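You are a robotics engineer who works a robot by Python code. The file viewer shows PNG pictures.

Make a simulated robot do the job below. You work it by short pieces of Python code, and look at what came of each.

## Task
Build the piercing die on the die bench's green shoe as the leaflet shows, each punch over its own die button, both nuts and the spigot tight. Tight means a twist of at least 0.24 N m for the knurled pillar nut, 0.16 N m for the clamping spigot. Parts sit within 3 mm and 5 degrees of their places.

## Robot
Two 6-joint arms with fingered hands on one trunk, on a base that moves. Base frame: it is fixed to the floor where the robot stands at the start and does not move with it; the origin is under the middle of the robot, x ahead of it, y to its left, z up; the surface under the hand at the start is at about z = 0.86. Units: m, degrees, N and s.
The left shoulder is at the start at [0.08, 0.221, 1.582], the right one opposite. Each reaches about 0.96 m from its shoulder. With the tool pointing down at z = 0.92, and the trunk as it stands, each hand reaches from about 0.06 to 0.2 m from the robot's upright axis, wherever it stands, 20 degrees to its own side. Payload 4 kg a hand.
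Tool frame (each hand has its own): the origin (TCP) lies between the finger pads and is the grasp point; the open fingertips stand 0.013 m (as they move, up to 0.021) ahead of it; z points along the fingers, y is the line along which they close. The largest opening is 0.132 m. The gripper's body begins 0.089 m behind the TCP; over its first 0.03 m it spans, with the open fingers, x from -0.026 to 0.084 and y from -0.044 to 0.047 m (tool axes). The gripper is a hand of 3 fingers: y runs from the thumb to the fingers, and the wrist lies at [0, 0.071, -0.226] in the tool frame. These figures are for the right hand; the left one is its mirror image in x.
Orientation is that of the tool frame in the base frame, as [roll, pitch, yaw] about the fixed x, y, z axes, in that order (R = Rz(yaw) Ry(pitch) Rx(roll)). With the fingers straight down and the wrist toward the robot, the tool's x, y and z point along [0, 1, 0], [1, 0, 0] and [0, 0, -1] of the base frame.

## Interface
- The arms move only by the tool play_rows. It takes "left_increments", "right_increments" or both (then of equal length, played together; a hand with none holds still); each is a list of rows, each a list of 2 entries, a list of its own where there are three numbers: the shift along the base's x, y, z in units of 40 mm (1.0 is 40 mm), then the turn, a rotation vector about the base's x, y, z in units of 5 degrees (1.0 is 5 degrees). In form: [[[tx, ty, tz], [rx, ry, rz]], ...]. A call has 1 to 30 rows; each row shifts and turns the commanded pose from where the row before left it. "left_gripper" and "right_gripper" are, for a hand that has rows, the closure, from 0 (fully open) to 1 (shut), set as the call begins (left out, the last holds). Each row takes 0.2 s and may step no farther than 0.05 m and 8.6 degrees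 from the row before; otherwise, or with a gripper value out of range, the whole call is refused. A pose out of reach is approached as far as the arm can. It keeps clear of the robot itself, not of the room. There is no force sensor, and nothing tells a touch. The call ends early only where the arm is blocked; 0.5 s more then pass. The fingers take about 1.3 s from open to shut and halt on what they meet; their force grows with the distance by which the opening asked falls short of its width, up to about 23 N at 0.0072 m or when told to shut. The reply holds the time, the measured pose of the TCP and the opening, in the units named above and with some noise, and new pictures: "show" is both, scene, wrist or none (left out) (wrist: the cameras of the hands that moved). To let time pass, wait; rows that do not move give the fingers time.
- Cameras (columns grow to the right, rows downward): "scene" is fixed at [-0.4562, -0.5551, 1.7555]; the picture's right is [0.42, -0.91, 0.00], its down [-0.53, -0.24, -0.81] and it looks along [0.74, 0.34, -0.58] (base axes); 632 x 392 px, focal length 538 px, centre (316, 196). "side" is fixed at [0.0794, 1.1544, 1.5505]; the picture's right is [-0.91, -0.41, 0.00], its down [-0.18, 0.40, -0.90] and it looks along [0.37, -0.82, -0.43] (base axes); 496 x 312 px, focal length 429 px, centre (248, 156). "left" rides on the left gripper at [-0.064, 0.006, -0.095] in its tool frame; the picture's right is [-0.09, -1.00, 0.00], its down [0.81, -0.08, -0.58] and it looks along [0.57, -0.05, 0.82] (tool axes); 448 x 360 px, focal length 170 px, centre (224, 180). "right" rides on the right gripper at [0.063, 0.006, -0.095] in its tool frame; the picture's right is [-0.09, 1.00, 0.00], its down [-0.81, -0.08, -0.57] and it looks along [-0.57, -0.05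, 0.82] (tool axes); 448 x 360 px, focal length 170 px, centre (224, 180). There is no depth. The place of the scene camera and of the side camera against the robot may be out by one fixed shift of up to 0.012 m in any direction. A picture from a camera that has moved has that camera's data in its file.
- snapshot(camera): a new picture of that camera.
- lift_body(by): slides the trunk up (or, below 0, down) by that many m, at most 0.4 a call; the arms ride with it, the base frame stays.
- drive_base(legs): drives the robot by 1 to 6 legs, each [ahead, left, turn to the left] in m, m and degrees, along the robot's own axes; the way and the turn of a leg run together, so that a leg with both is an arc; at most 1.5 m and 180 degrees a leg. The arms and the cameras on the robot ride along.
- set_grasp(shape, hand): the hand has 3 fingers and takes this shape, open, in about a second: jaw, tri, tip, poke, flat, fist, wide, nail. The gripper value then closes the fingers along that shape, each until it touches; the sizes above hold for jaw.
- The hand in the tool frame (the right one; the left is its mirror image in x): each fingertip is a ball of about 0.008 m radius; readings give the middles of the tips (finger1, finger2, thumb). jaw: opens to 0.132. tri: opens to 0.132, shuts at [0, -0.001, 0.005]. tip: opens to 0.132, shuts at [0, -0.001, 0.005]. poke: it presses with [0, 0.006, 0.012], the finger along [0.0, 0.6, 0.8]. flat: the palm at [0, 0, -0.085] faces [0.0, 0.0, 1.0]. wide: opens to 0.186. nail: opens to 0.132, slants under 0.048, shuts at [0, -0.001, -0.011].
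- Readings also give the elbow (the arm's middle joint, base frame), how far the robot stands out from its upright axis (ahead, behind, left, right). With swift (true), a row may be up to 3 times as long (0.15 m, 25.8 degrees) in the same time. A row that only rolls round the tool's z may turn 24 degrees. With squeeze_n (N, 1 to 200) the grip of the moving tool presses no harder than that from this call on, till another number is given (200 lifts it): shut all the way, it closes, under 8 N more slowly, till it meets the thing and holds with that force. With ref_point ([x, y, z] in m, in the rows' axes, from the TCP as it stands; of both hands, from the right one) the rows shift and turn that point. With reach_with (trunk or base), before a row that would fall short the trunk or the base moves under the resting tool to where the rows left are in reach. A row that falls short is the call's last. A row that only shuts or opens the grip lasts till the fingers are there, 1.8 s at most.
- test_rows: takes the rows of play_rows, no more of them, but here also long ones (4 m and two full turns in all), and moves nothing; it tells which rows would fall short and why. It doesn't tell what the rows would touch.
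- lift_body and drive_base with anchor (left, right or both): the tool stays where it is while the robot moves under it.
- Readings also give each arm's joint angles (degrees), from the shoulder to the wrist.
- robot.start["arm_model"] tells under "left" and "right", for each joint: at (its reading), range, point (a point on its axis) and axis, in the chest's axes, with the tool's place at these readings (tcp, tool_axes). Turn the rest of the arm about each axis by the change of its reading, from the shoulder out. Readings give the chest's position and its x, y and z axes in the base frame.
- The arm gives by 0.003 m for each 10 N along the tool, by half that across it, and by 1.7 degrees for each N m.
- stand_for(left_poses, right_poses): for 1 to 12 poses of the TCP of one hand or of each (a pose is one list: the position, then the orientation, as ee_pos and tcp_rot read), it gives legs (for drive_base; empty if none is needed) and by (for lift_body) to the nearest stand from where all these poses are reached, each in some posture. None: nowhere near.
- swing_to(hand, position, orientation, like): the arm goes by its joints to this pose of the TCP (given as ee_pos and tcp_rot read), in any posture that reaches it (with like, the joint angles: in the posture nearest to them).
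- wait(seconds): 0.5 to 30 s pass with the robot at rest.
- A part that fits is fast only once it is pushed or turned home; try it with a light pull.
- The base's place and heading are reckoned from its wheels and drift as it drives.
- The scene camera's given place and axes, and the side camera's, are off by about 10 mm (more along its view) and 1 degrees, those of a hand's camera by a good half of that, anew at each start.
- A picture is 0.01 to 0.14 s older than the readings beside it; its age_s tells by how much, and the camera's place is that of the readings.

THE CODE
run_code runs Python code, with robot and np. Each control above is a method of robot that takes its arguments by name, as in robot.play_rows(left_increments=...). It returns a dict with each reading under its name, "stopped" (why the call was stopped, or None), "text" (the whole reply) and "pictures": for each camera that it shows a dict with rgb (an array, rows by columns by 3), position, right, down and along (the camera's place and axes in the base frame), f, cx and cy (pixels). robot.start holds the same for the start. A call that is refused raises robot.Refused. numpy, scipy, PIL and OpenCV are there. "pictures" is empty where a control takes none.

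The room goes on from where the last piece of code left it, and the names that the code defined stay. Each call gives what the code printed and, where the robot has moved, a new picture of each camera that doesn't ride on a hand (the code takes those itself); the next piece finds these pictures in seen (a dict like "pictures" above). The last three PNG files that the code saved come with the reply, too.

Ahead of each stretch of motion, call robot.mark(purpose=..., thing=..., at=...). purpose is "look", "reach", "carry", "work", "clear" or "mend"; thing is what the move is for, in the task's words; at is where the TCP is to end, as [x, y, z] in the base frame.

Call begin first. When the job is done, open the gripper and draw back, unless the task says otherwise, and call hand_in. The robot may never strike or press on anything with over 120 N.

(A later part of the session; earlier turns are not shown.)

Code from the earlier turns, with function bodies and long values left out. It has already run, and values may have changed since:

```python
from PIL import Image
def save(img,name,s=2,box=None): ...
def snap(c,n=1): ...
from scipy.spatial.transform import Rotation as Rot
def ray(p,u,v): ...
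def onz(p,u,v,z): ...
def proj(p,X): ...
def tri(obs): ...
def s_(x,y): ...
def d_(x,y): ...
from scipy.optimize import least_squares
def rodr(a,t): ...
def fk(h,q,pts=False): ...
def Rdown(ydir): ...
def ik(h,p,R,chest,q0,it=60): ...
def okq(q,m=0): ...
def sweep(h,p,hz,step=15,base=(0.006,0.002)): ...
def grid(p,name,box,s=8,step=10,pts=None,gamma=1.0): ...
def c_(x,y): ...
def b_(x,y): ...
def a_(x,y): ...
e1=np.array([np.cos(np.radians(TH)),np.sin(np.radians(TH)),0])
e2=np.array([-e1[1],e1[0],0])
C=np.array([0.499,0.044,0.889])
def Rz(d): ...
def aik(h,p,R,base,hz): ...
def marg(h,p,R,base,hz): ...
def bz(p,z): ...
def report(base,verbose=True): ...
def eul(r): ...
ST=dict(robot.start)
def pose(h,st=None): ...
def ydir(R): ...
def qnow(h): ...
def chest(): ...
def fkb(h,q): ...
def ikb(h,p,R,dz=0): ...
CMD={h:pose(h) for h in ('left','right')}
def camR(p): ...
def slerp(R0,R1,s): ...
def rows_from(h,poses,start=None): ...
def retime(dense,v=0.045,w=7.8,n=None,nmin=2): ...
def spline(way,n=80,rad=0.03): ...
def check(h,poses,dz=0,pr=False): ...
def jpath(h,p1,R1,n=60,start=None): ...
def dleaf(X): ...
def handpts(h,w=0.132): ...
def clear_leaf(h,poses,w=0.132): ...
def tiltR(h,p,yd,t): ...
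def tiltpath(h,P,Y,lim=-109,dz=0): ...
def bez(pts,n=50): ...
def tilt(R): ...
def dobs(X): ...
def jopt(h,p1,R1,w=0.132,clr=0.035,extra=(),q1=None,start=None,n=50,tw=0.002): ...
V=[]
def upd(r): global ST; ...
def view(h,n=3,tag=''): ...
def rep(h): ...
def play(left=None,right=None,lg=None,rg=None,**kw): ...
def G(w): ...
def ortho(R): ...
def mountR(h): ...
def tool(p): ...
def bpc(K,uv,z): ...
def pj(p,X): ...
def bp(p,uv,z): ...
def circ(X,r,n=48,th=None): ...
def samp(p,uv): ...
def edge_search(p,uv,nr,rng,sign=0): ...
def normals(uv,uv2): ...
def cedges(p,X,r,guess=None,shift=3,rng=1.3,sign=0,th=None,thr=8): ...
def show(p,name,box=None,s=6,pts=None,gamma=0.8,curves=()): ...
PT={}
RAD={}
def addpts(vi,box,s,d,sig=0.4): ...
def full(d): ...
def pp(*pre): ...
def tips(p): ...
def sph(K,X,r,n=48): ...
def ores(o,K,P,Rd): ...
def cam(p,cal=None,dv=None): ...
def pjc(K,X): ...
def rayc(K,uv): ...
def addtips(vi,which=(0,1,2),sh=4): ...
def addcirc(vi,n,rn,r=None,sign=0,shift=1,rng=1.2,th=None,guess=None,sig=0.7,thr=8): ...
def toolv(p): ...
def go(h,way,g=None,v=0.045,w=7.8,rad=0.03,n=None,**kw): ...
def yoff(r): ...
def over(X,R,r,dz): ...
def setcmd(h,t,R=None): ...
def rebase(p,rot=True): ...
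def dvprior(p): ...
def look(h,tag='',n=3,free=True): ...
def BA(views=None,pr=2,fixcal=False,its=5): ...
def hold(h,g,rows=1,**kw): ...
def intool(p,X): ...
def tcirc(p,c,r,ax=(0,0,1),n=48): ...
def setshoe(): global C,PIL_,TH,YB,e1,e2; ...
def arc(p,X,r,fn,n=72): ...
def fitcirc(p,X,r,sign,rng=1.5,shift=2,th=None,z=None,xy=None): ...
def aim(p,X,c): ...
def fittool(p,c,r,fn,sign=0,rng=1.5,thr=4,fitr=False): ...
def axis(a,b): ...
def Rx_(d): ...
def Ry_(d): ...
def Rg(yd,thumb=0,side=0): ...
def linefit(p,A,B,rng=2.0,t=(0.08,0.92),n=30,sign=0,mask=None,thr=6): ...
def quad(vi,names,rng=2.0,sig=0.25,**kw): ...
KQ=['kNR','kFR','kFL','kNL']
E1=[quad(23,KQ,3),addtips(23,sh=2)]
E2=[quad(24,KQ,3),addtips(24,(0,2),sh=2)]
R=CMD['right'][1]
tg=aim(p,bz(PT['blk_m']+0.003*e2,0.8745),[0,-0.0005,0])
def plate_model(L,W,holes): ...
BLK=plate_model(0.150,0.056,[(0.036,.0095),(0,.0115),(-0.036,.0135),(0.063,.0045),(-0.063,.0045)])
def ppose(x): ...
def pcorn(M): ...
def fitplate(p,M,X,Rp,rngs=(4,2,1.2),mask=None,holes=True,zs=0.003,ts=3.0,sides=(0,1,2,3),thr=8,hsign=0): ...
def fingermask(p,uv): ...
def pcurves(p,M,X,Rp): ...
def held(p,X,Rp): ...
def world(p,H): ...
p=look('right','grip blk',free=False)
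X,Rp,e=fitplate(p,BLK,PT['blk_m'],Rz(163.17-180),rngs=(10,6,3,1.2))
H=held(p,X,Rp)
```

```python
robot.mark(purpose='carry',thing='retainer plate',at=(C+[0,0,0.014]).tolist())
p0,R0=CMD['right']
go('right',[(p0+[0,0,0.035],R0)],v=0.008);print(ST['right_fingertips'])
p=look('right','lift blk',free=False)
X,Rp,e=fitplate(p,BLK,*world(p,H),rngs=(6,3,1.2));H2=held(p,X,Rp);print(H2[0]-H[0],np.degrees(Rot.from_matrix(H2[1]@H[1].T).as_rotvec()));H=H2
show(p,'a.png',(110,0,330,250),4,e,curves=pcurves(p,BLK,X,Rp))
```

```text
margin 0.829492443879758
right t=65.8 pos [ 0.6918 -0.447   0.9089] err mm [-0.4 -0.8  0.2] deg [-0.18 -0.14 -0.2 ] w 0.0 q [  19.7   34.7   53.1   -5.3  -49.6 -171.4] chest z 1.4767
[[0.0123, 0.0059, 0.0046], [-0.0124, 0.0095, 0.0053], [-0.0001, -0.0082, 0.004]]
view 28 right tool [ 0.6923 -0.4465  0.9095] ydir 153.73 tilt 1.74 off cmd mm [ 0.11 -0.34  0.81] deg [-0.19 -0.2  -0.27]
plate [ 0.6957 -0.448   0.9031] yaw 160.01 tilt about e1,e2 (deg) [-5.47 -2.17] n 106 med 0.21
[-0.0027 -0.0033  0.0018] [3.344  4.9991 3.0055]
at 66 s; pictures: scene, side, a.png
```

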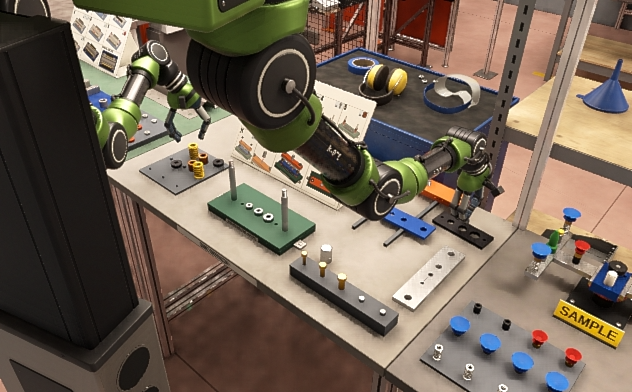

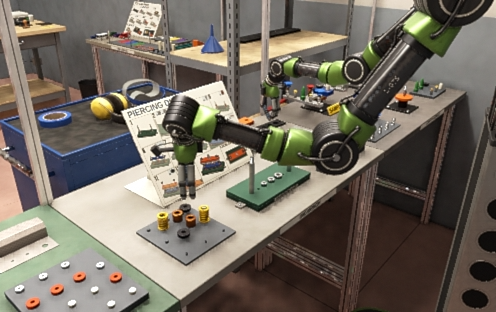

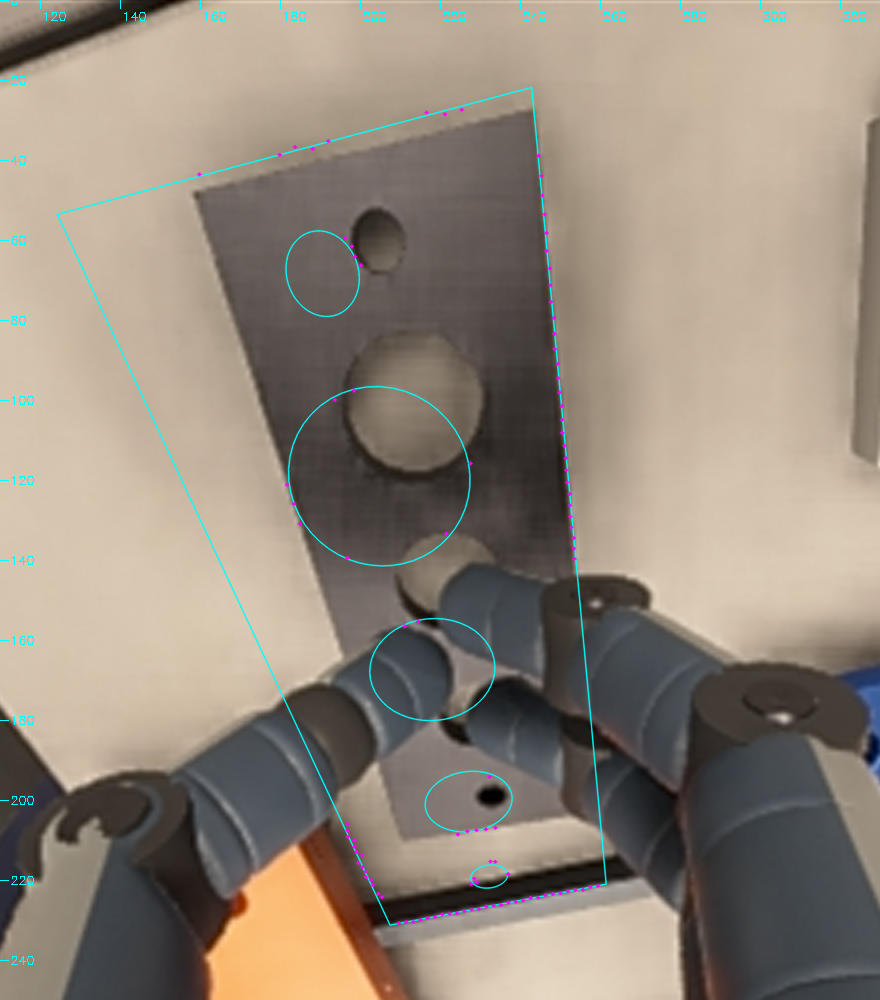

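```python
robot.mark(purpose='mend',thing='retainer plate',at=bz(PT['blk_m'],0.874))
Xk,Rk_,e=fitplate(p,BLK,PT['blk_m']-0.003*e1,Rz(163.17-180-4),rngs=(10,6,3,1.2),zs=0.0005,ts=0.3)
show(p,'a.png',(110,0,330,250),4,e,curves=pcurves(p,BLK,Xk,Rk_))
r=robot.set_grasp(shape='nail',hand='right');upd(r);print(ST['right_fingertips'])
hold('right',G(0.066));print(ST['right_fingertips'],ST['text'][-900:])
p=look('right','nail',free=True);show(p,'b.png',(60,100,400,300),4,gamma=0.6,curves=[sph(cam(p),X,0.008) for X in tips(p)])
grid(snap('side',4),'c.png',(240,60,310,135),12,gamma=0.7)
```

```text
plate [ 0.6913 -0.4488  0.8703] yaw 159.06 tilt about e1,e2 (deg) [0.23 0.07] n 238 med 0.14
[[0.0121, 0.071, 0.0058], [-0.0122, 0.0718, 0.0057], [0.0002, -0.0716, 0.0048]]
right t=68.5 pos [ 0.6916 -0.4468  0.9089] err mm [-0.6 -0.6  0.2] deg [-0.18 -0.14 -0.2 ] w 0.0669 q [  19.7   34.7   53.1   -5.3  -49.7 -171.4] chest z 1.4767
[[0.0125, 0.0386, 0.0019], [-0.0124, 0.039, 0.0037], [0.0, -0.0383, 0.0009]] left_tcp_rot: [-179.8, -0.3, -150.1]
left_grip_width: 0.0453
left_shape: jaw
left_fingertips: [[-0.012, 0.0297, 0.005], [0.012, 0.0306, 0.0048], [0.0003, -0.0321, 0.0039]]
left_joint angles: [18.8, 24.1, 0.0, 82.1, 39.6, -95.4, 108.9]
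left_elbow: [0.2574, 0.2808, 1.1478]
right_ee_pos: [0.6916, -0.4468, 0.9089]
right_tcp_rot: [178.2, -0.1, -116.2]
right_grip_width: 0.0669
right_shape: nail
right_fingertips: [[0.0125, 0.0386, 0.0019], [-0.0124, 0.039, 0.0037], [0.0, -0.0383, 0.0009]]
right_joint angles: [19.7, 34.7, 0.0, 53.1, -5.3, -49.7, -171.4]
right_elbow: [0.3097, -0.3029, 1.1897]
right joints allow a turn about the tool's z of: [60.0, 0.0]
trunk travel left (down, up): [-0.73, 0.11]
robot x, y, heading: [0.0024, -0.0009, -0.3]
stands out: [0.766, 0.29, 0.452, 0.529]
chest position: [0.0049, -0.0001, 1.4767]
chest axes: [[1.0, 0.0, -0.0032], [0.0, 1.0, 0.0002], [0.0032, -0.0002, 1.0]]
view 29 right tool [ 0.6921 -0.4463  0.9095] ydir 153.73 tilt 1.76 off cmd mm [-0.04 -0.14  0.81] deg [-0.18 -0.18 -0.27]
at 69 s; pictures: scene, side, a.png, b.png, c.png
```

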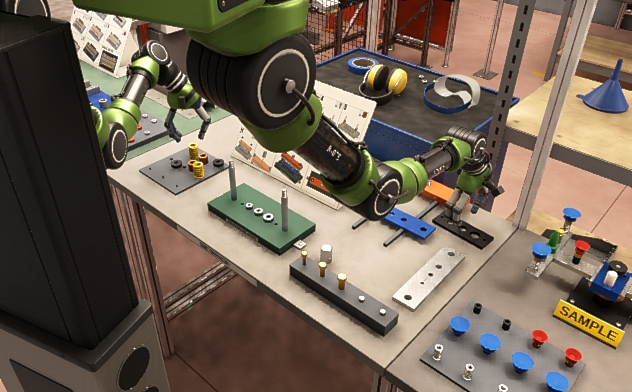

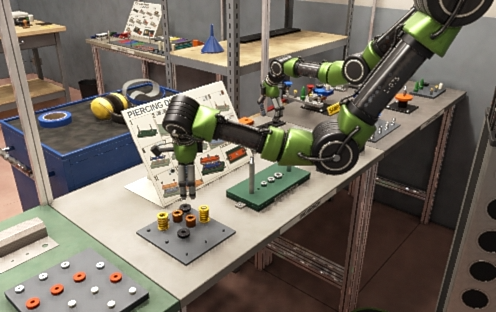

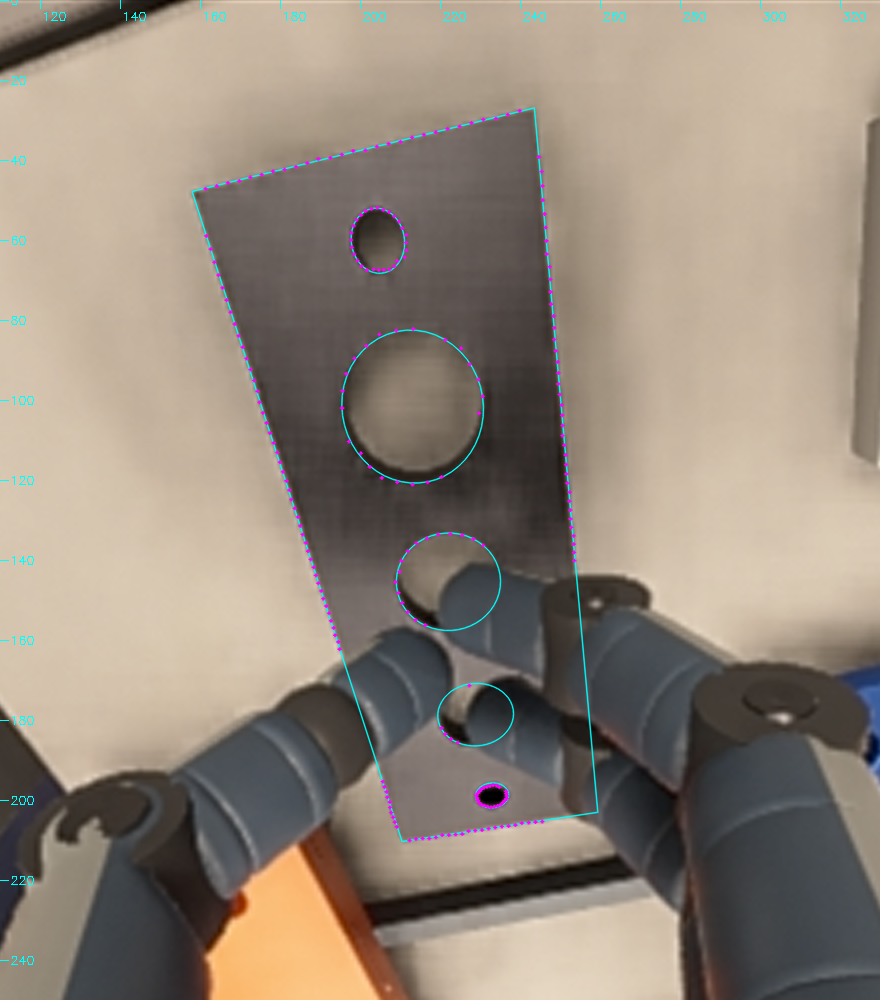

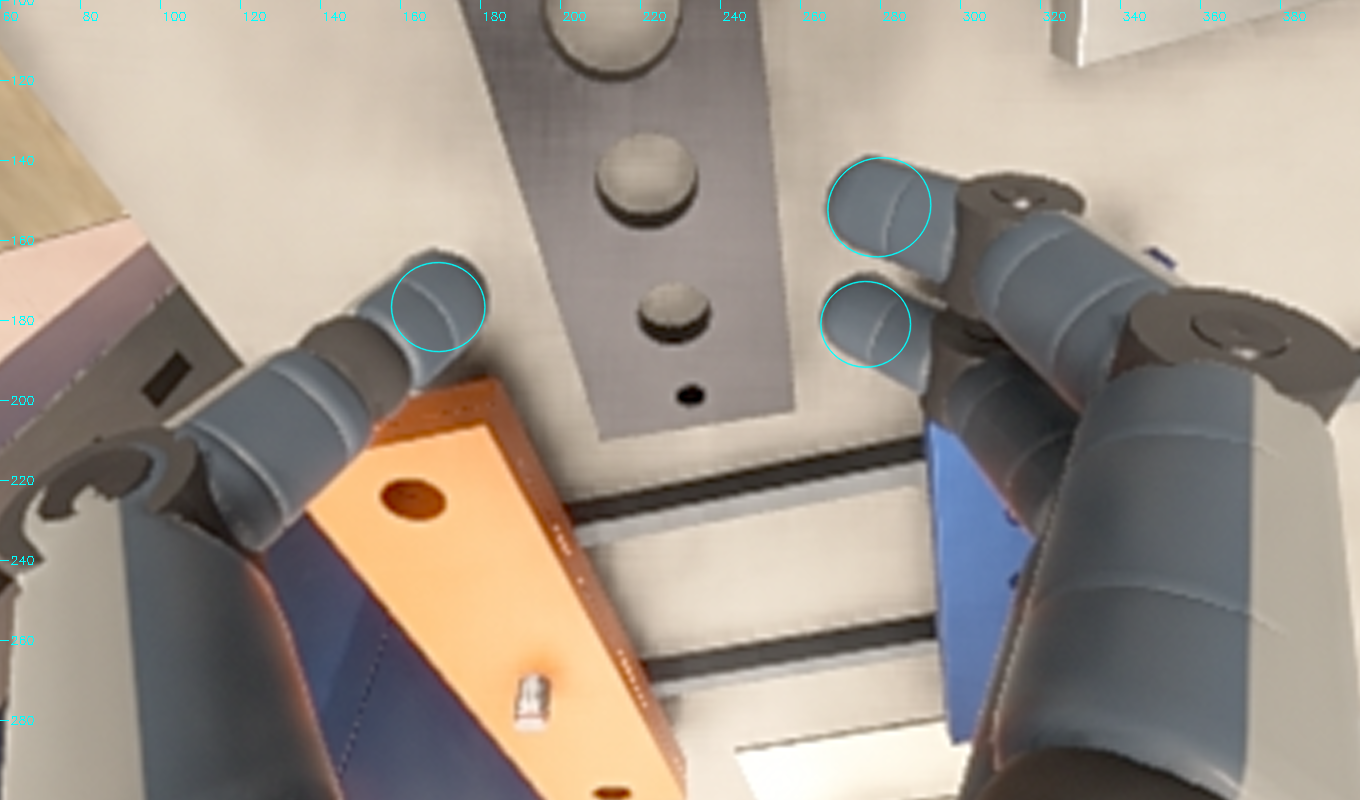

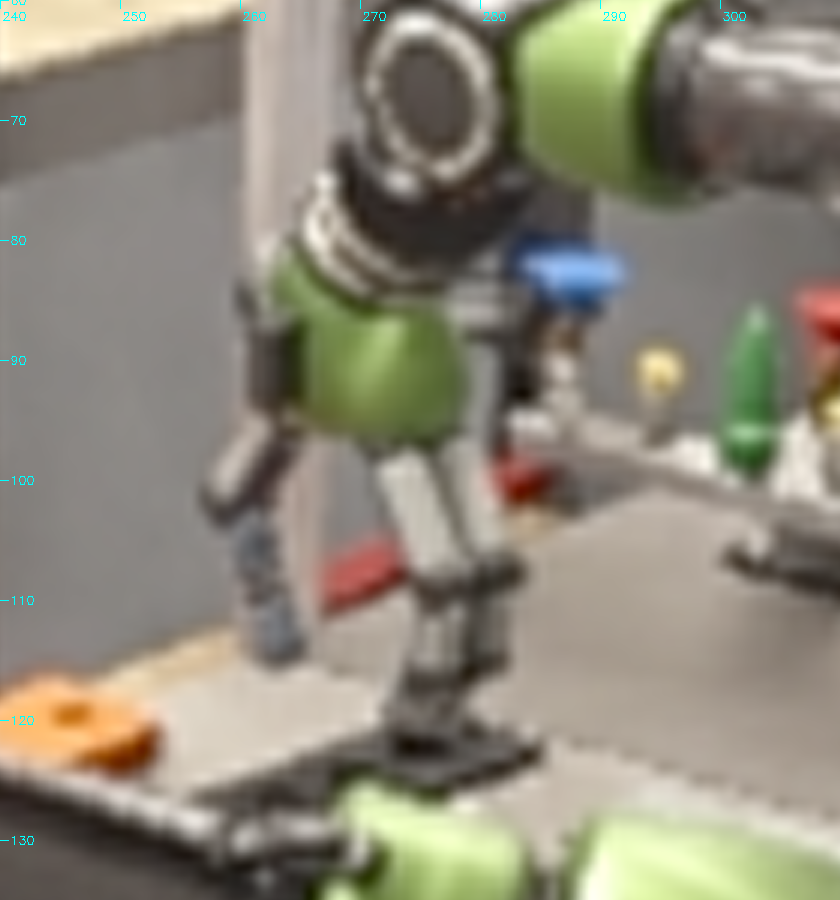

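```python
Xk,Rk_,e=fitplate(p,BLK,Xk,Rk_,rngs=(3,1.2),zs=0.0005,ts=0.3)
def tipheights(p,X,Rp): return np.round(((tips_v(p)-X)@Rp)*1e3,1)
def tips_v(p): t,R=toolv(p);return np.array(p['st'][p['h']+'_fingertips'])@R.T+t
t,Rt=toolv(p);R=Rg(154.2,1.6)
ctr=Xk+0.001*Rk_[:,1]
tg=CMD['right'][0]+(bz(ctr,0.8725)-t)-R[:,1]*0.0
go('right',[(tg+[0,0,0.016],R),(tg,R)],G(0.072),v=0.012,rad=0.006);print(ST['right_fingertips'])
hold('right',1.0,squeeze_n=5);print(ST['right_fingertips'])
p=look('right','light grip',free=False);X,Rp,e=fitplate(p,BLK,Xk,Rk_,rngs=(6,3,1.2));print(tipheights(p,X,Rp),held(p,X,Rp)[0])
show(p,'a.png',(130,110,330,240),7,curves=pcurves(p,BLK,X,Rp)[:1],gamma=0.6)
```

```text
plate [ 0.6914 -0.4487  0.8703] yaw 159.07 tilt about e1,e2 (deg) [0.11 0.02] n 337 med 0.14
margin 0.8534670978604311
right t=70.0 pos [ 0.6918 -0.4475  0.8753] err mm [0.1 0.2 3.6] deg [-0.04 -0.54  0.1 ] w 0.0721 q [  20.    36.5   43.9   -5.1  -41.5 -171.5] chest z 1.4774
[[0.0126, 0.0435, 0.0056], [-0.0118, 0.0438, 0.0051], [-0.0004, -0.0446, 0.0045]]
right t=73.0 pos [ 0.6907 -0.4483  0.8727] err mm [-1.  -0.6  1. ] deg [ 0.32 -0.26  0.1 ] w 0.0002 q [  20.    36.6   43.3   -5.   -41.5 -171.6] chest z 1.4769
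[[0.0121, 0.0052, -0.0106], [-0.0119, 0.0055, -0.011], [0.0001, -0.004, -0.0132]]
view 30 right tool [ 0.6917 -0.448   0.8723] ydir 154.25 tilt 1.51 off cmd mm [-0.09 -0.29  0.57] deg [ 0.26 -0.27  0.04]
plate [ 0.6912 -0.4495  0.8708] yaw 159.04 tilt about e1,e2 (deg) [0.25 0.02] n 238 med 0.15
[[ -6.  -10.1  12.1]
 [ -4.3  13.9  12.6]
 [  4.2   1.1  14.5]] [ 0.0016 -0.0003  0.0014]
at 73 s; pictures: scene, side, a.png
```

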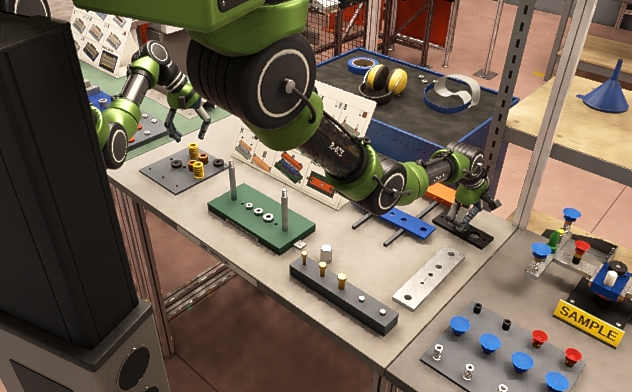

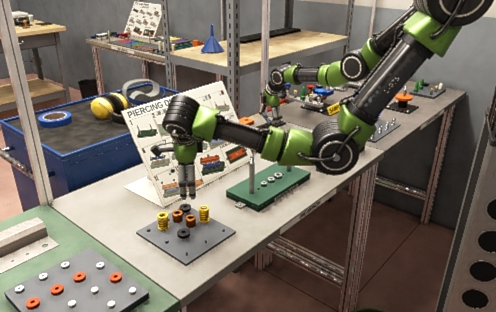

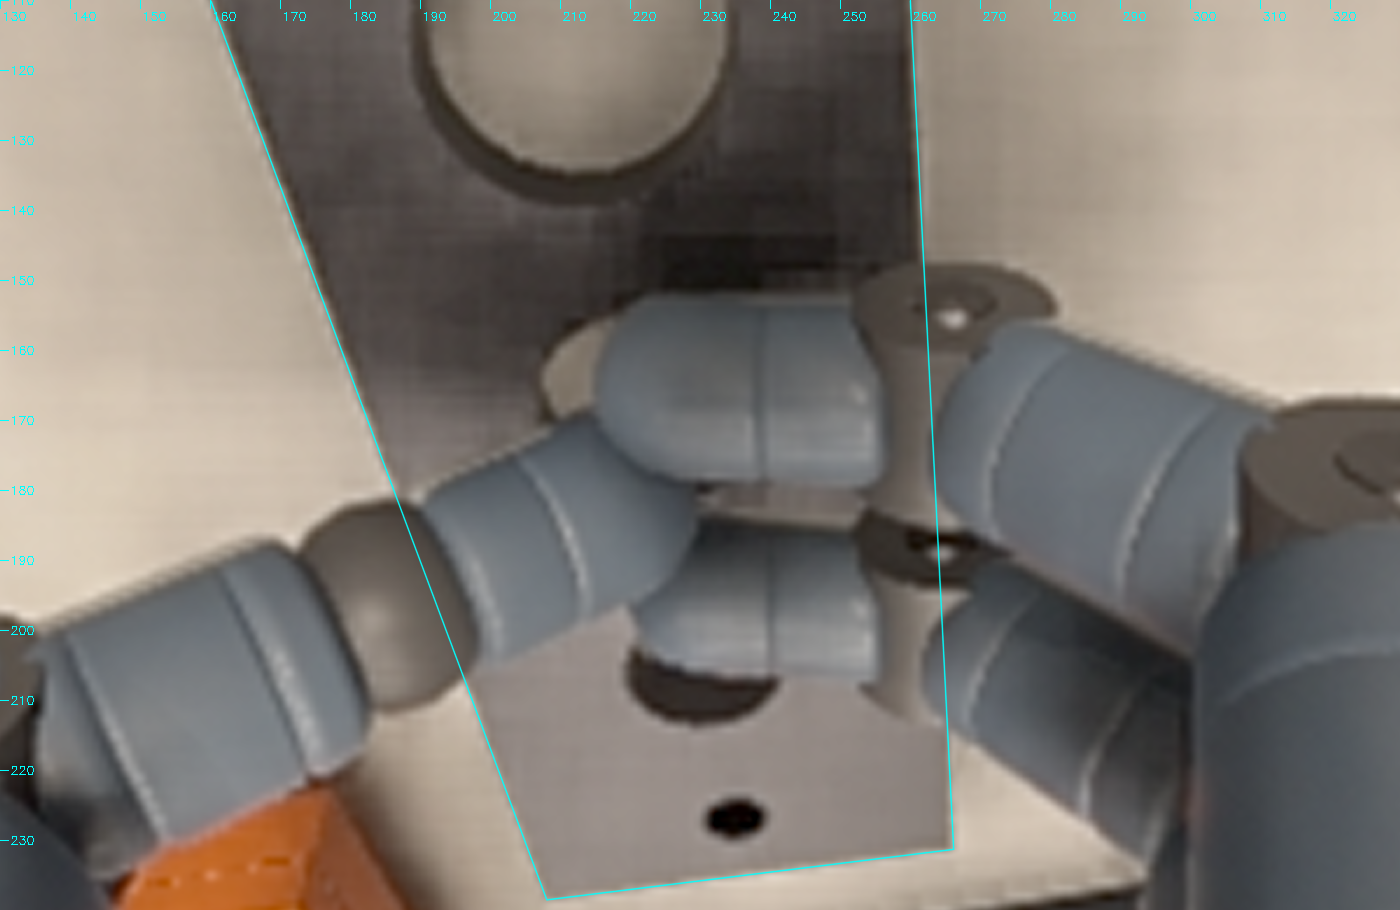

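```python
Xk,Rk_=X,Rp
p0,R=CMD['right']
go('right',[(p0+[0,0,0.02],R)],v=0.012,n=2)
r=robot.set_grasp(shape='jaw',hand='right');upd(r)
t,Rt=toolv(p);R=Rg(154.0,1.9)
tg=p0+(bz(Xk+0.001*Rk_[:,1],0.8735)-t)+[0,0,0.0006]
play(right=[(CMD['right'][0],R)]*3,rg=G(0.064))
go('right',[(tg+[0,0,0.012],R),(tg,R)],v=0.008,rad=0.004);print(ST['right_fingertips'])
hold('right',1.0,squeeze_n=6);print(ST['right_fingertips'])
p=look('right','light grip',free=False);X,Rp,e=fitplate(p,BLK,Xk,Rk_,rngs=(6,3,1.2));print(tipheights(p,X,Rp),held(p,X,Rp)[0])
show(p,'a.png',(130,110,330,240),7,curves=pcurves(p,BLK,X,Rp)[:1],gamma=0.6)
```

```text
margin 0.9061809283400919
right t=76.5 pos [ 0.6914 -0.4487  0.8921] err mm [-0.3 -1.   0.4] deg [ 0.32 -0.26  0.1 ] w 0.0002 q [  20.1   35.3   48.9   -4.5  -45.8 -172.2] chest z 1.4769
right t=78.7 pos [ 0.6914 -0.4487  0.8922] err mm [-0.3 -1.   0.5] deg [ 0.1  -0.49  0.3 ] w 0.0686 q [  20.1   35.4   48.9   -4.5  -45.8 -172.2] chest z 1.4769
right t=79.9 pos [ 0.6919 -0.4483  0.8744] err mm [ 0.3 -0.   0.9] deg [ 0.14 -0.62  0.3 ] w 0.0637 q [  20.1   36.6   43.8   -4.9  -41.9 -171.7] chest z 1.477
[[0.0112, 0.0398, 0.0045], [-0.0124, 0.0405, 0.0055], [0.0004, -0.041, 0.0041]]
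right t=81.2 pos [ 0.692  -0.4481  0.874 ] err mm [0.4 0.2 0.5] deg [ 0.1  -0.71  0.3 ] w 0.053 q [  20.    36.5   43.9   -4.9  -41.7 -171.7] chest z 1.4769
[[0.012, 0.0353, 0.0044], [-0.0121, 0.0374, 0.0055], [-0.0004, -0.034, 0.0046]]
view 31 right tool [ 0.6925 -0.4479  0.874 ] ydir 154.27 tilt 1.36 off cmd mm [0.89 0.38 0.49] deg [ 0.05 -0.67  0.26]
plate [ 0.6911 -0.4481  0.8694] yaw 159.05 tilt about e1,e2 (deg) [0.2  0.14] n 314 med 0.12
[[-35.   -8.3   0.9]
 [-35.1  15.9  -0.1]
 [ 35.   -1.7  -0.7]] [0.0008 0.0011 0.0046]
at 81 s; pictures: scene, side, a.png
```

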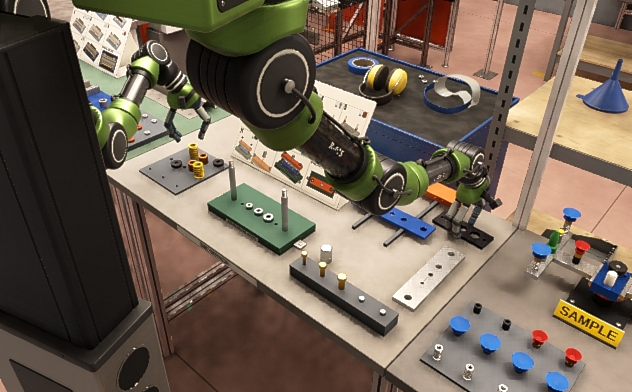

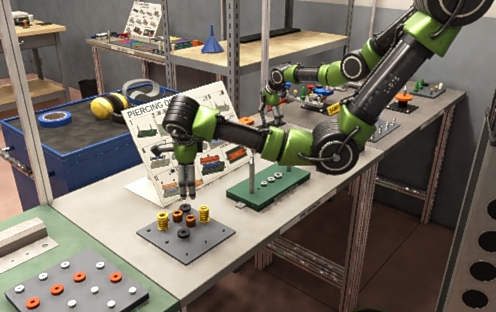

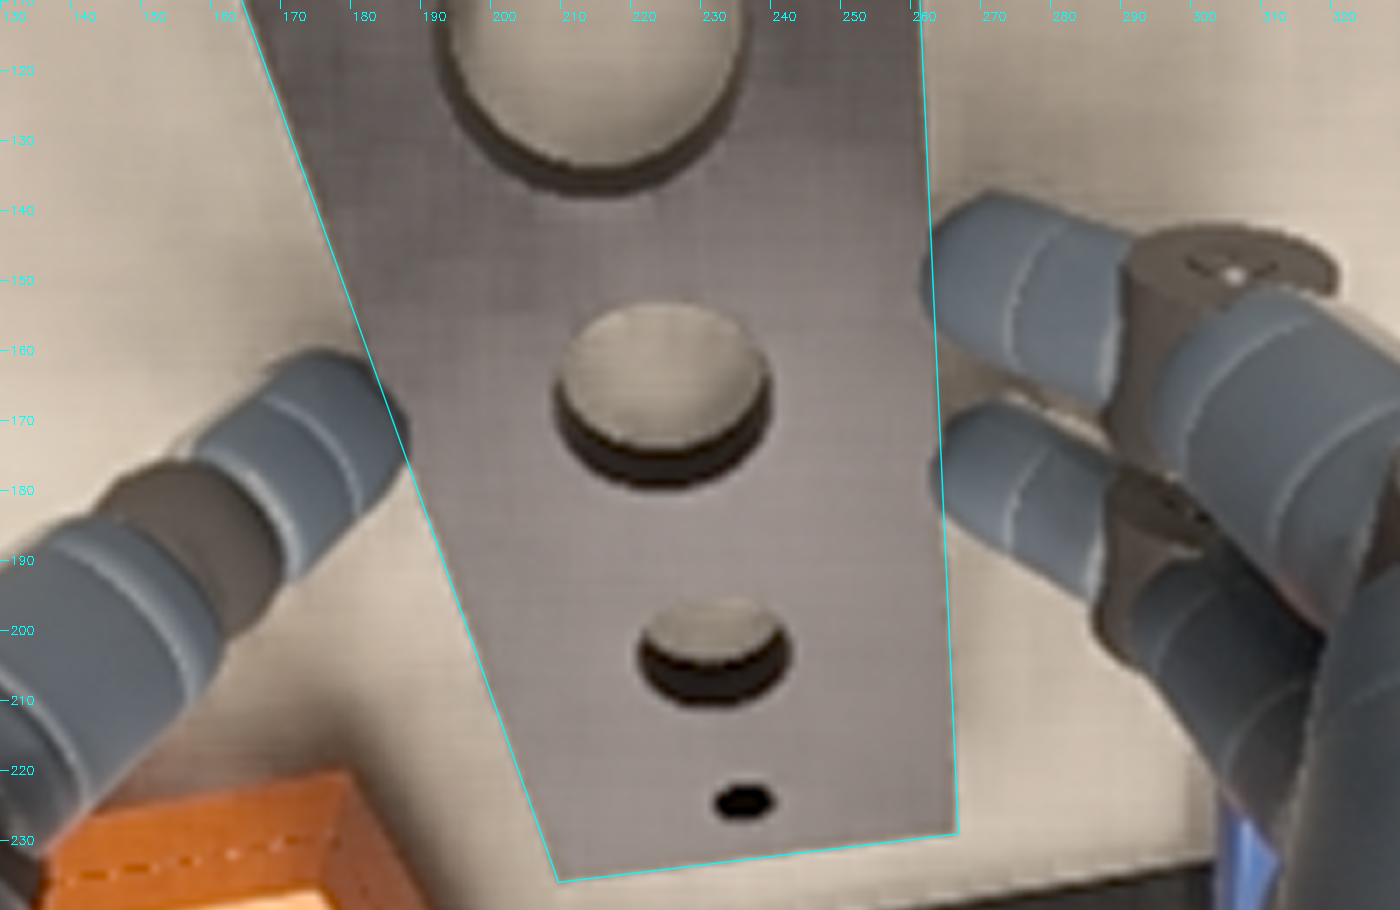

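```python
p0,R=CMD['right']
go('right',[(p0-[0,0,0.007],R)],v=0.004,n=3);print(ST['right_fingertips'])
p=look('right','pressed',free=False);X,Rp,e=fitplate(p,BLK,X,Rp,rngs=(6,3,1.2));print(tipheights(p,X,Rp),held(p,X,Rp)[0])
hold('right',1.0,squeeze_n=16);print(ST['right_fingertips'])
p=look('right','pressed+sq',free=False);X,Rp,e=fitplate(p,BLK,X,Rp,rngs=(6,3,1.2));print(tipheights(p,X,Rp),held(p,X,Rp)[0])
show(p,'a.png',(130,110,330,240),7,curves=pcurves(p,BLK,X,Rp)[:1],gamma=0.6)
```

```text
right t=82.1 pos [ 0.6932 -0.4487  0.873 ] err mm [ 1.6 -0.4  6.5] deg [-0.3  -1.08  0.2 ] w 0.053 q [  20.    37.    42.5   -5.2  -40.5 -171.5] chest z 1.4773
[[0.0125, 0.0362, 0.0057], [-0.0121, 0.0374, 0.0055], [0.0, -0.0325, 0.0028]]
view 32 right tool [ 0.6937 -0.449   0.8737] ydir 154.23 tilt 0.79 off cmd mm [ 2.04 -0.73  7.15] deg [-0.3  -1.12  0.23]
plate [ 0.6917 -0.449   0.8699] yaw 158.90 tilt about e1,e2 (deg) [0.16 0.04] n 311 med 0.15
[[-35.3  -8.8  -1.5]
 [-34.5  15.8  -1.2]
 [ 34.2  -1.9   0.6]] [0.0009 0.0018 0.0038]
right t=82.7 pos [ 0.6934 -0.4492  0.8746] err mm [ 1.8 -0.9  8.1] deg [-0.3  -1.08  0.2 ] w 0.0524 q [  20.    37.2   42.2   -5.2  -40.4 -171.5] chest z 1.4772
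[[0.0129, 0.0349, 0.0046], [-0.0121, 0.0374, 0.0055], [-0.0007, -0.0317, 0.003]]
view 33 right tool [ 0.6938 -0.4491  0.8733] ydir 154.24 tilt 0.83 off cmd mm [ 2.14 -0.83  6.8 ] deg [-0.3  -1.07  0.24]
plate [ 0.6918 -0.4491  0.8697] yaw 158.74 tilt about e1,e2 (deg) [0.15 0.05] n 313 med 0.15
[[-34.   -9.4  -0.5]
 [-34.6  15.8  -1.4]
 [ 33.4  -1.    0.2]] [0.0009 0.0017 0.0037]
at 83 s; pictures: scene, side, a.png
```

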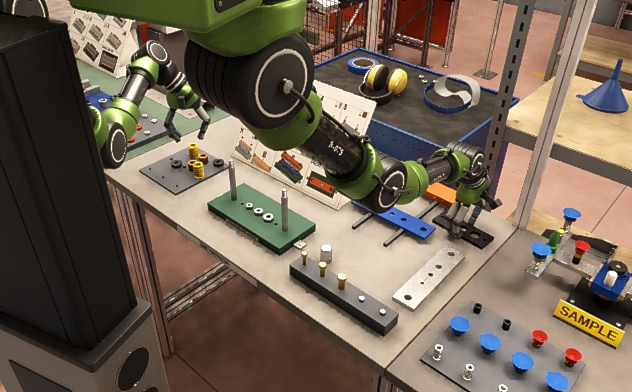

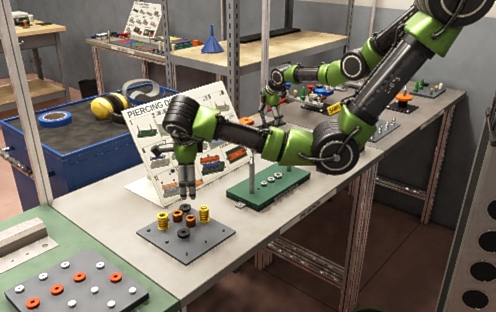

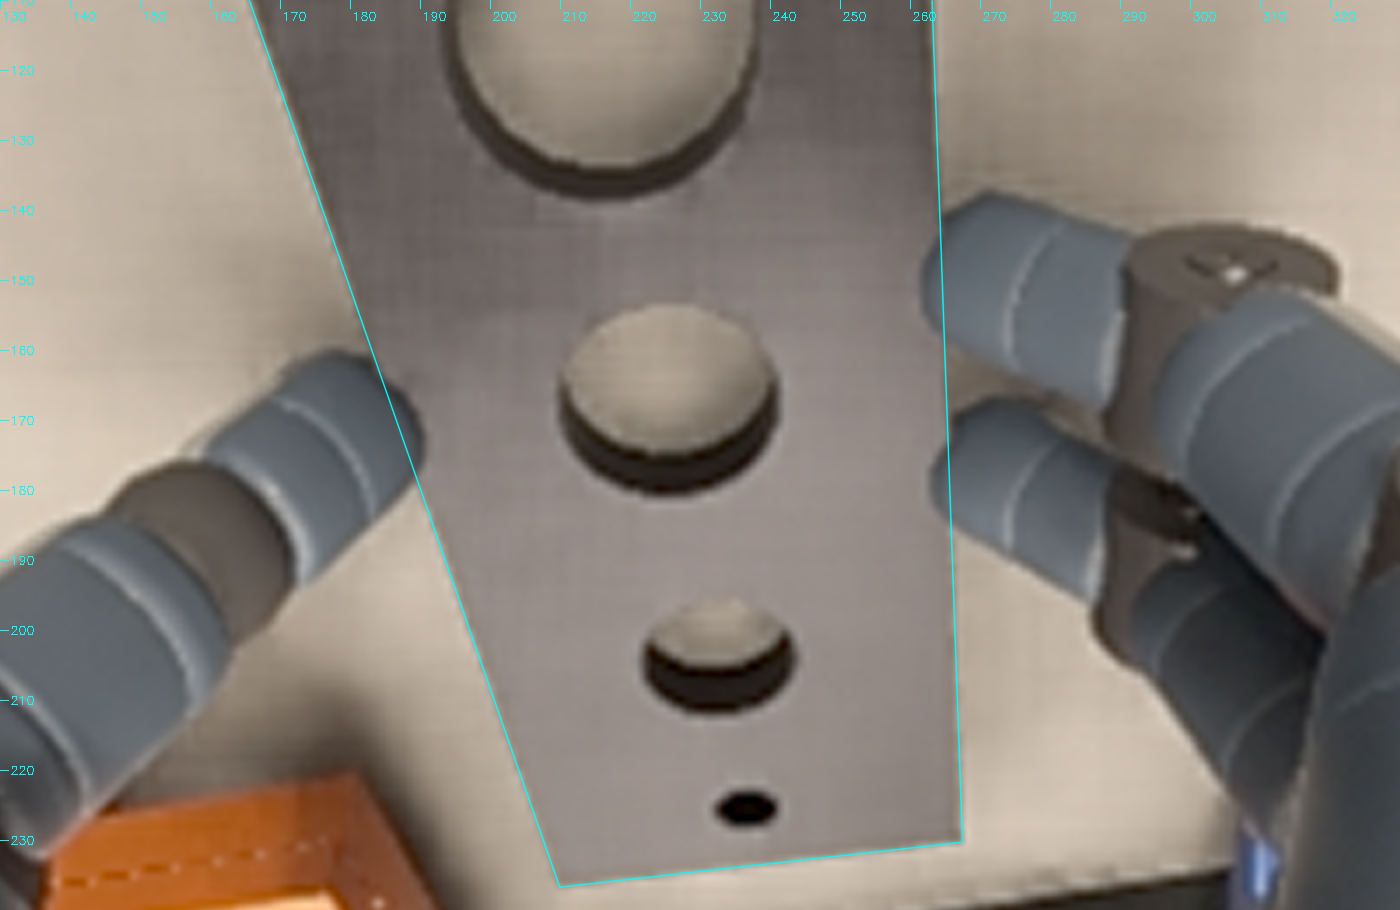

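```python
p0,R=CMD['right']
R2=R@Rx_(-1.2)
play(right=[(p0-[0,0,0.0004],slerp(R,R2,.5)),(p0-[0,0,0.0008],R2)]);print(ST['right_fingertips'])
p=look('right','pressed2',free=False);X,Rp,e=fitplate(p,BLK,X,Rp,rngs=(6,3,1.2));print(tipheights(p,X,Rp),held(p,X,Rp)[0]);H=held(p,X,Rp)
R3=Rz(-0.8)@R@Rx_(0.3)
robot.mark(purpose='carry',thing='retainer plate',at=(C+[0,0,0.014]).tolist())
play(right=[(p0+[0,0,0.003],slerp(R2,R,.4)),(p0+[0,0,0.007],R),(p0+[0,0,0.011],R),(p0+[0,0,0.016],slerp(R,R3,.5)),(p0+[0,0,0.019],R3)]);print(ST['right_fingertips'])
p=look('right','lifted',free=False);X,Rp,e=fitplate(p,BLK,*world(p,H),rngs=(6,3,1.2));print(tipheights(p,X,Rp),held(p,X,Rp)[0])
show(p,'a.png',(110,0,330,250),4,e,curves=pcurves(p,BLK,X,Rp))
```

```text
right t=83.7 pos [ 0.6942 -0.4488  0.8733] err mm [ 2.6 -0.5  7.6] deg [-0.61 -1.48  0.1 ] w 0.0524 q [  20.    38.3   40.3   -5.5  -40.4 -171.1] chest z 1.4772
[[0.0129, 0.0349, 0.0046], [-0.0121, 0.0374, 0.0055], [0.0003, -0.0306, 0.0035]]
view 34 right tool [ 0.6944 -0.4484  0.8739] ydir 154.08 tilt 1.51 off cmd mm [ 2.83 -0.13  8.22] deg [-0.63 -1.46  0.07]
plate [ 0.6921 -0.4483  0.8703] yaw 158.44 tilt about e1,e2 (deg) [ 0.12 -0.01] n 304 med 0.15
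[[-33.7  -9.5  -0. ]
 [-34.3  15.7  -0.9]
 [ 32.6  -1.9  -0.7]] [0.0009 0.0021 0.0037]
right t=85.3 pos [ 0.6905 -0.4481  0.8847] err mm [-1.1  0.2 -0.8] deg [ 0.09 -0.05 -0.1 ] w 0.0257 q [  19.8   35.8   47.    -6.1  -44.6 -170. ] chest z 1.4763
[[0.0121, 0.0197, 0.0054], [-0.0114, 0.0218, 0.005], [0.0, -0.0184, 0.0037]]
view 35 right tool [ 0.6913 -0.4475  0.8847] ydir 153.01 tilt 1.56 off cmd mm [-0.36  0.74 -0.78] deg [ 0.05 -0.07 -0.19]
plate [ 0.6894 -0.4484  0.8751] yaw 158.10 tilt about e1,e2 (deg) [ 6.75 -5.03] n 195 med 0.19
[[-18.9  -8.1   7.3]
 [-19.1  15.4   4.9]
 [ 20.    0.6   3.9]] [0.0017 0.001  0.0097]
at 86 s; pictures: scene, side, a.png
```

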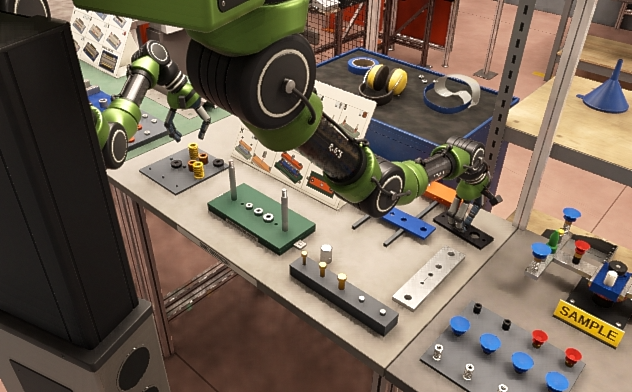

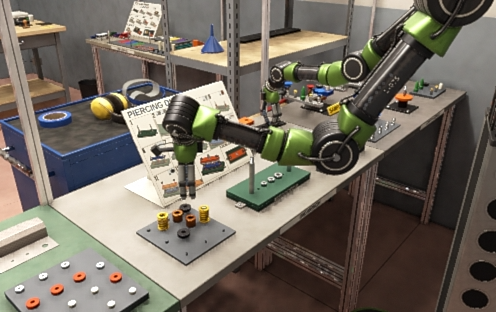

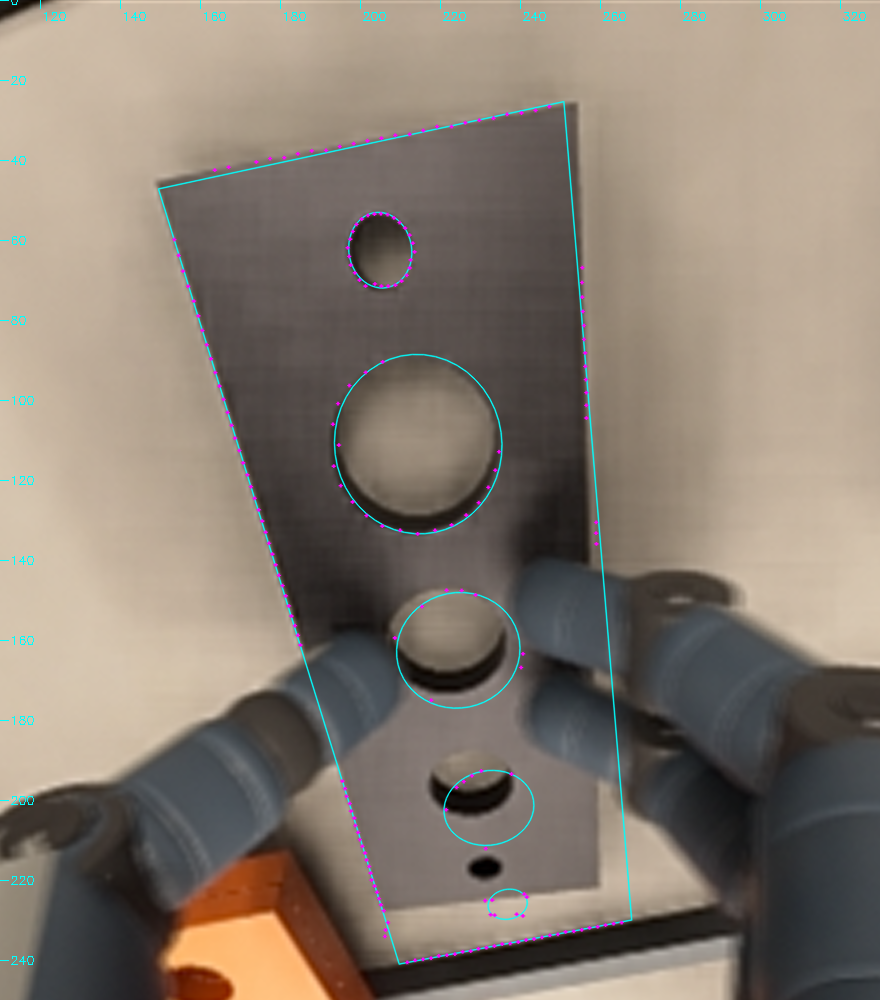

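```python
p=look('right','after slip',free=False);print(ST['right_fingertips'])
Xk,Rk_,e=fitplate(p,BLK,np.array([0.691,-0.448,0.8697]),Rz(158.2-180),rngs=(8,4,1.2),zs=0.0005,ts=0.3)
def fittip(p,k):
    K=cam(p);t,R=toolv(p);f0=np.array(p['st'][p['h']+'_fingertips'][k]);x0=[np.sign(f0[0])*0.0118,np.sign(f0[0])*0.0118,0][k];x=f0[1:].copy();r=0.0081
    for rng in(3,1.5):
        X=t+R@np.r_[x0,x];uv=sph(K,X,r,90);c=pjc(K,X);d=pjc(K,X+R@np.array([0,-np.sign(f0[1])*0.004,0.009]))-c;d/=np.linalg.norm(d)
        nr=(uv-c)/np.linalg.norm(uv-c,axis=1,keepdims=True);m=nr@d>0.1;e,mm,ok=edge_search(p,uv[m],nr[m],rng,1);e=e[ok&(mm>12)]
        dd=rayc(K,e);dd/=np.linalg.norm(dd,axis=1,keepdims=True)
        x=least_squares(lambda y:np.linalg.norm(np.cross(dd,t+R@np.r_[x0,y]-K[0]),axis=1)-r,x,loss='soft_l1',f_scale=2e-4,x_scale=1e-3).x
    return x
for i in(24,26,27,29,31,32,33,34):
    print(i,V[i]['tag'],[np.round(fittip(V[i],k)*1e3,1).tolist() for k in range(3)],np.round(np.array(V[i]['st']['right_fingertips'])[:,1:]*1e3,1).tolist())
ims=[]
for i in(26,27,31,34):
    grid(V[i],'t.png',(150,130,310,200),8,gamma=0.55);ims.append(np.array(Image.open('t.png')))
Image.fromarray(np.vstack(ims[:2])).save('a.png');Image.fromarray(np.vstack(ims[2:])).save('b.png')
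def bpx(p,uv,x):
    K=cam(p);t,R=toolv(p);o=(K[0]-t)@R;d=rayc(K,uv)@R;return o+d*(x-o[0])/d[0]
for i,uv in((29,(315.2,149.8)),(26,(317,148.5)),(30,(265.5,153.5)),(31,(305.5,148))):print(i,bpx(V[i],np.array(uv),0.0215),V[i]['st']['right_fingertips'][0])
```

```text
view 36 right tool [ 0.6913 -0.4475  0.8846] ydir 153.01 tilt 1.56 off cmd mm [-0.31  0.74 -0.88] deg [ 0.05 -0.07 -0.19]
[[0.0121, 0.0197, 0.0054], [-0.0114, 0.0218, 0.005], [0.0, -0.0184, 0.0037]]
plate [ 0.6919 -0.4486  0.8698] yaw 155.88 tilt about e1,e2 (deg) [0.18 0.11] n 271 med 0.13
24 over blk [[46.8, 5.6], [46.9, 5.9], [-48.5, 6.4]] [[47.4, 5.3], [47.2, 5.0], [-48.7, 4.2]]
26 at blk [[42.4, 5.7], [42.6, 6.3], [-44.0, 6.1]] [[42.5, 4.3], [42.2, 5.2], [-42.8, 4.2]]
27 grip blk [[31.9, 5.4], [36.0, 6.3], [-34.3, 3.4]] [[32.3, 4.9], [35.6, 4.8], [-34.1, 2.8]]
29 nail [[37.9, 2.1], [38.6, 3.6], [-38.4, 2.4]] [[38.6, 1.9], [39.0, 3.7], [-38.3, 0.9]]
31 light grip [[35.1, 5.4], [37.0, 5.3], [-34.4, 5.7]] [[35.3, 4.4], [37.4, 5.5], [-34.0, 4.6]]
32 pressed [[35.6, 5.4], [37.8, 6.2], [-33.4, 5.1]] [[36.2, 5.7], [37.4, 5.5], [-32.5, 2.8]]
33 pressed+sq [[35.0, 4.7], [37.2, 6.2], [-32.5, 4.1]] [[34.9, 4.6], [37.4, 5.5], [-31.7, 3.0]]
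34 pressed2 [[35.2, 5.0], [37.3, 6.1], [-31.5, 2.4]] [[34.9, 4.6], [37.4, 5.5], [-30.6, 3.5]]
29 [ 0.0215  0.0505 -0.0186] [0.0125, 0.0386, 0.0019]
26 [ 0.0215  0.052  -0.0173] [0.0122, 0.0425, 0.0043]
30 [ 0.0215  0.0248 -0.0184] [0.0121, 0.0052, -0.0106]
31 [ 0.0215  0.0467 -0.0156] [0.012, 0.0353, 0.0044]
at 86 s; pictures: t.png, a.png, b.png
```

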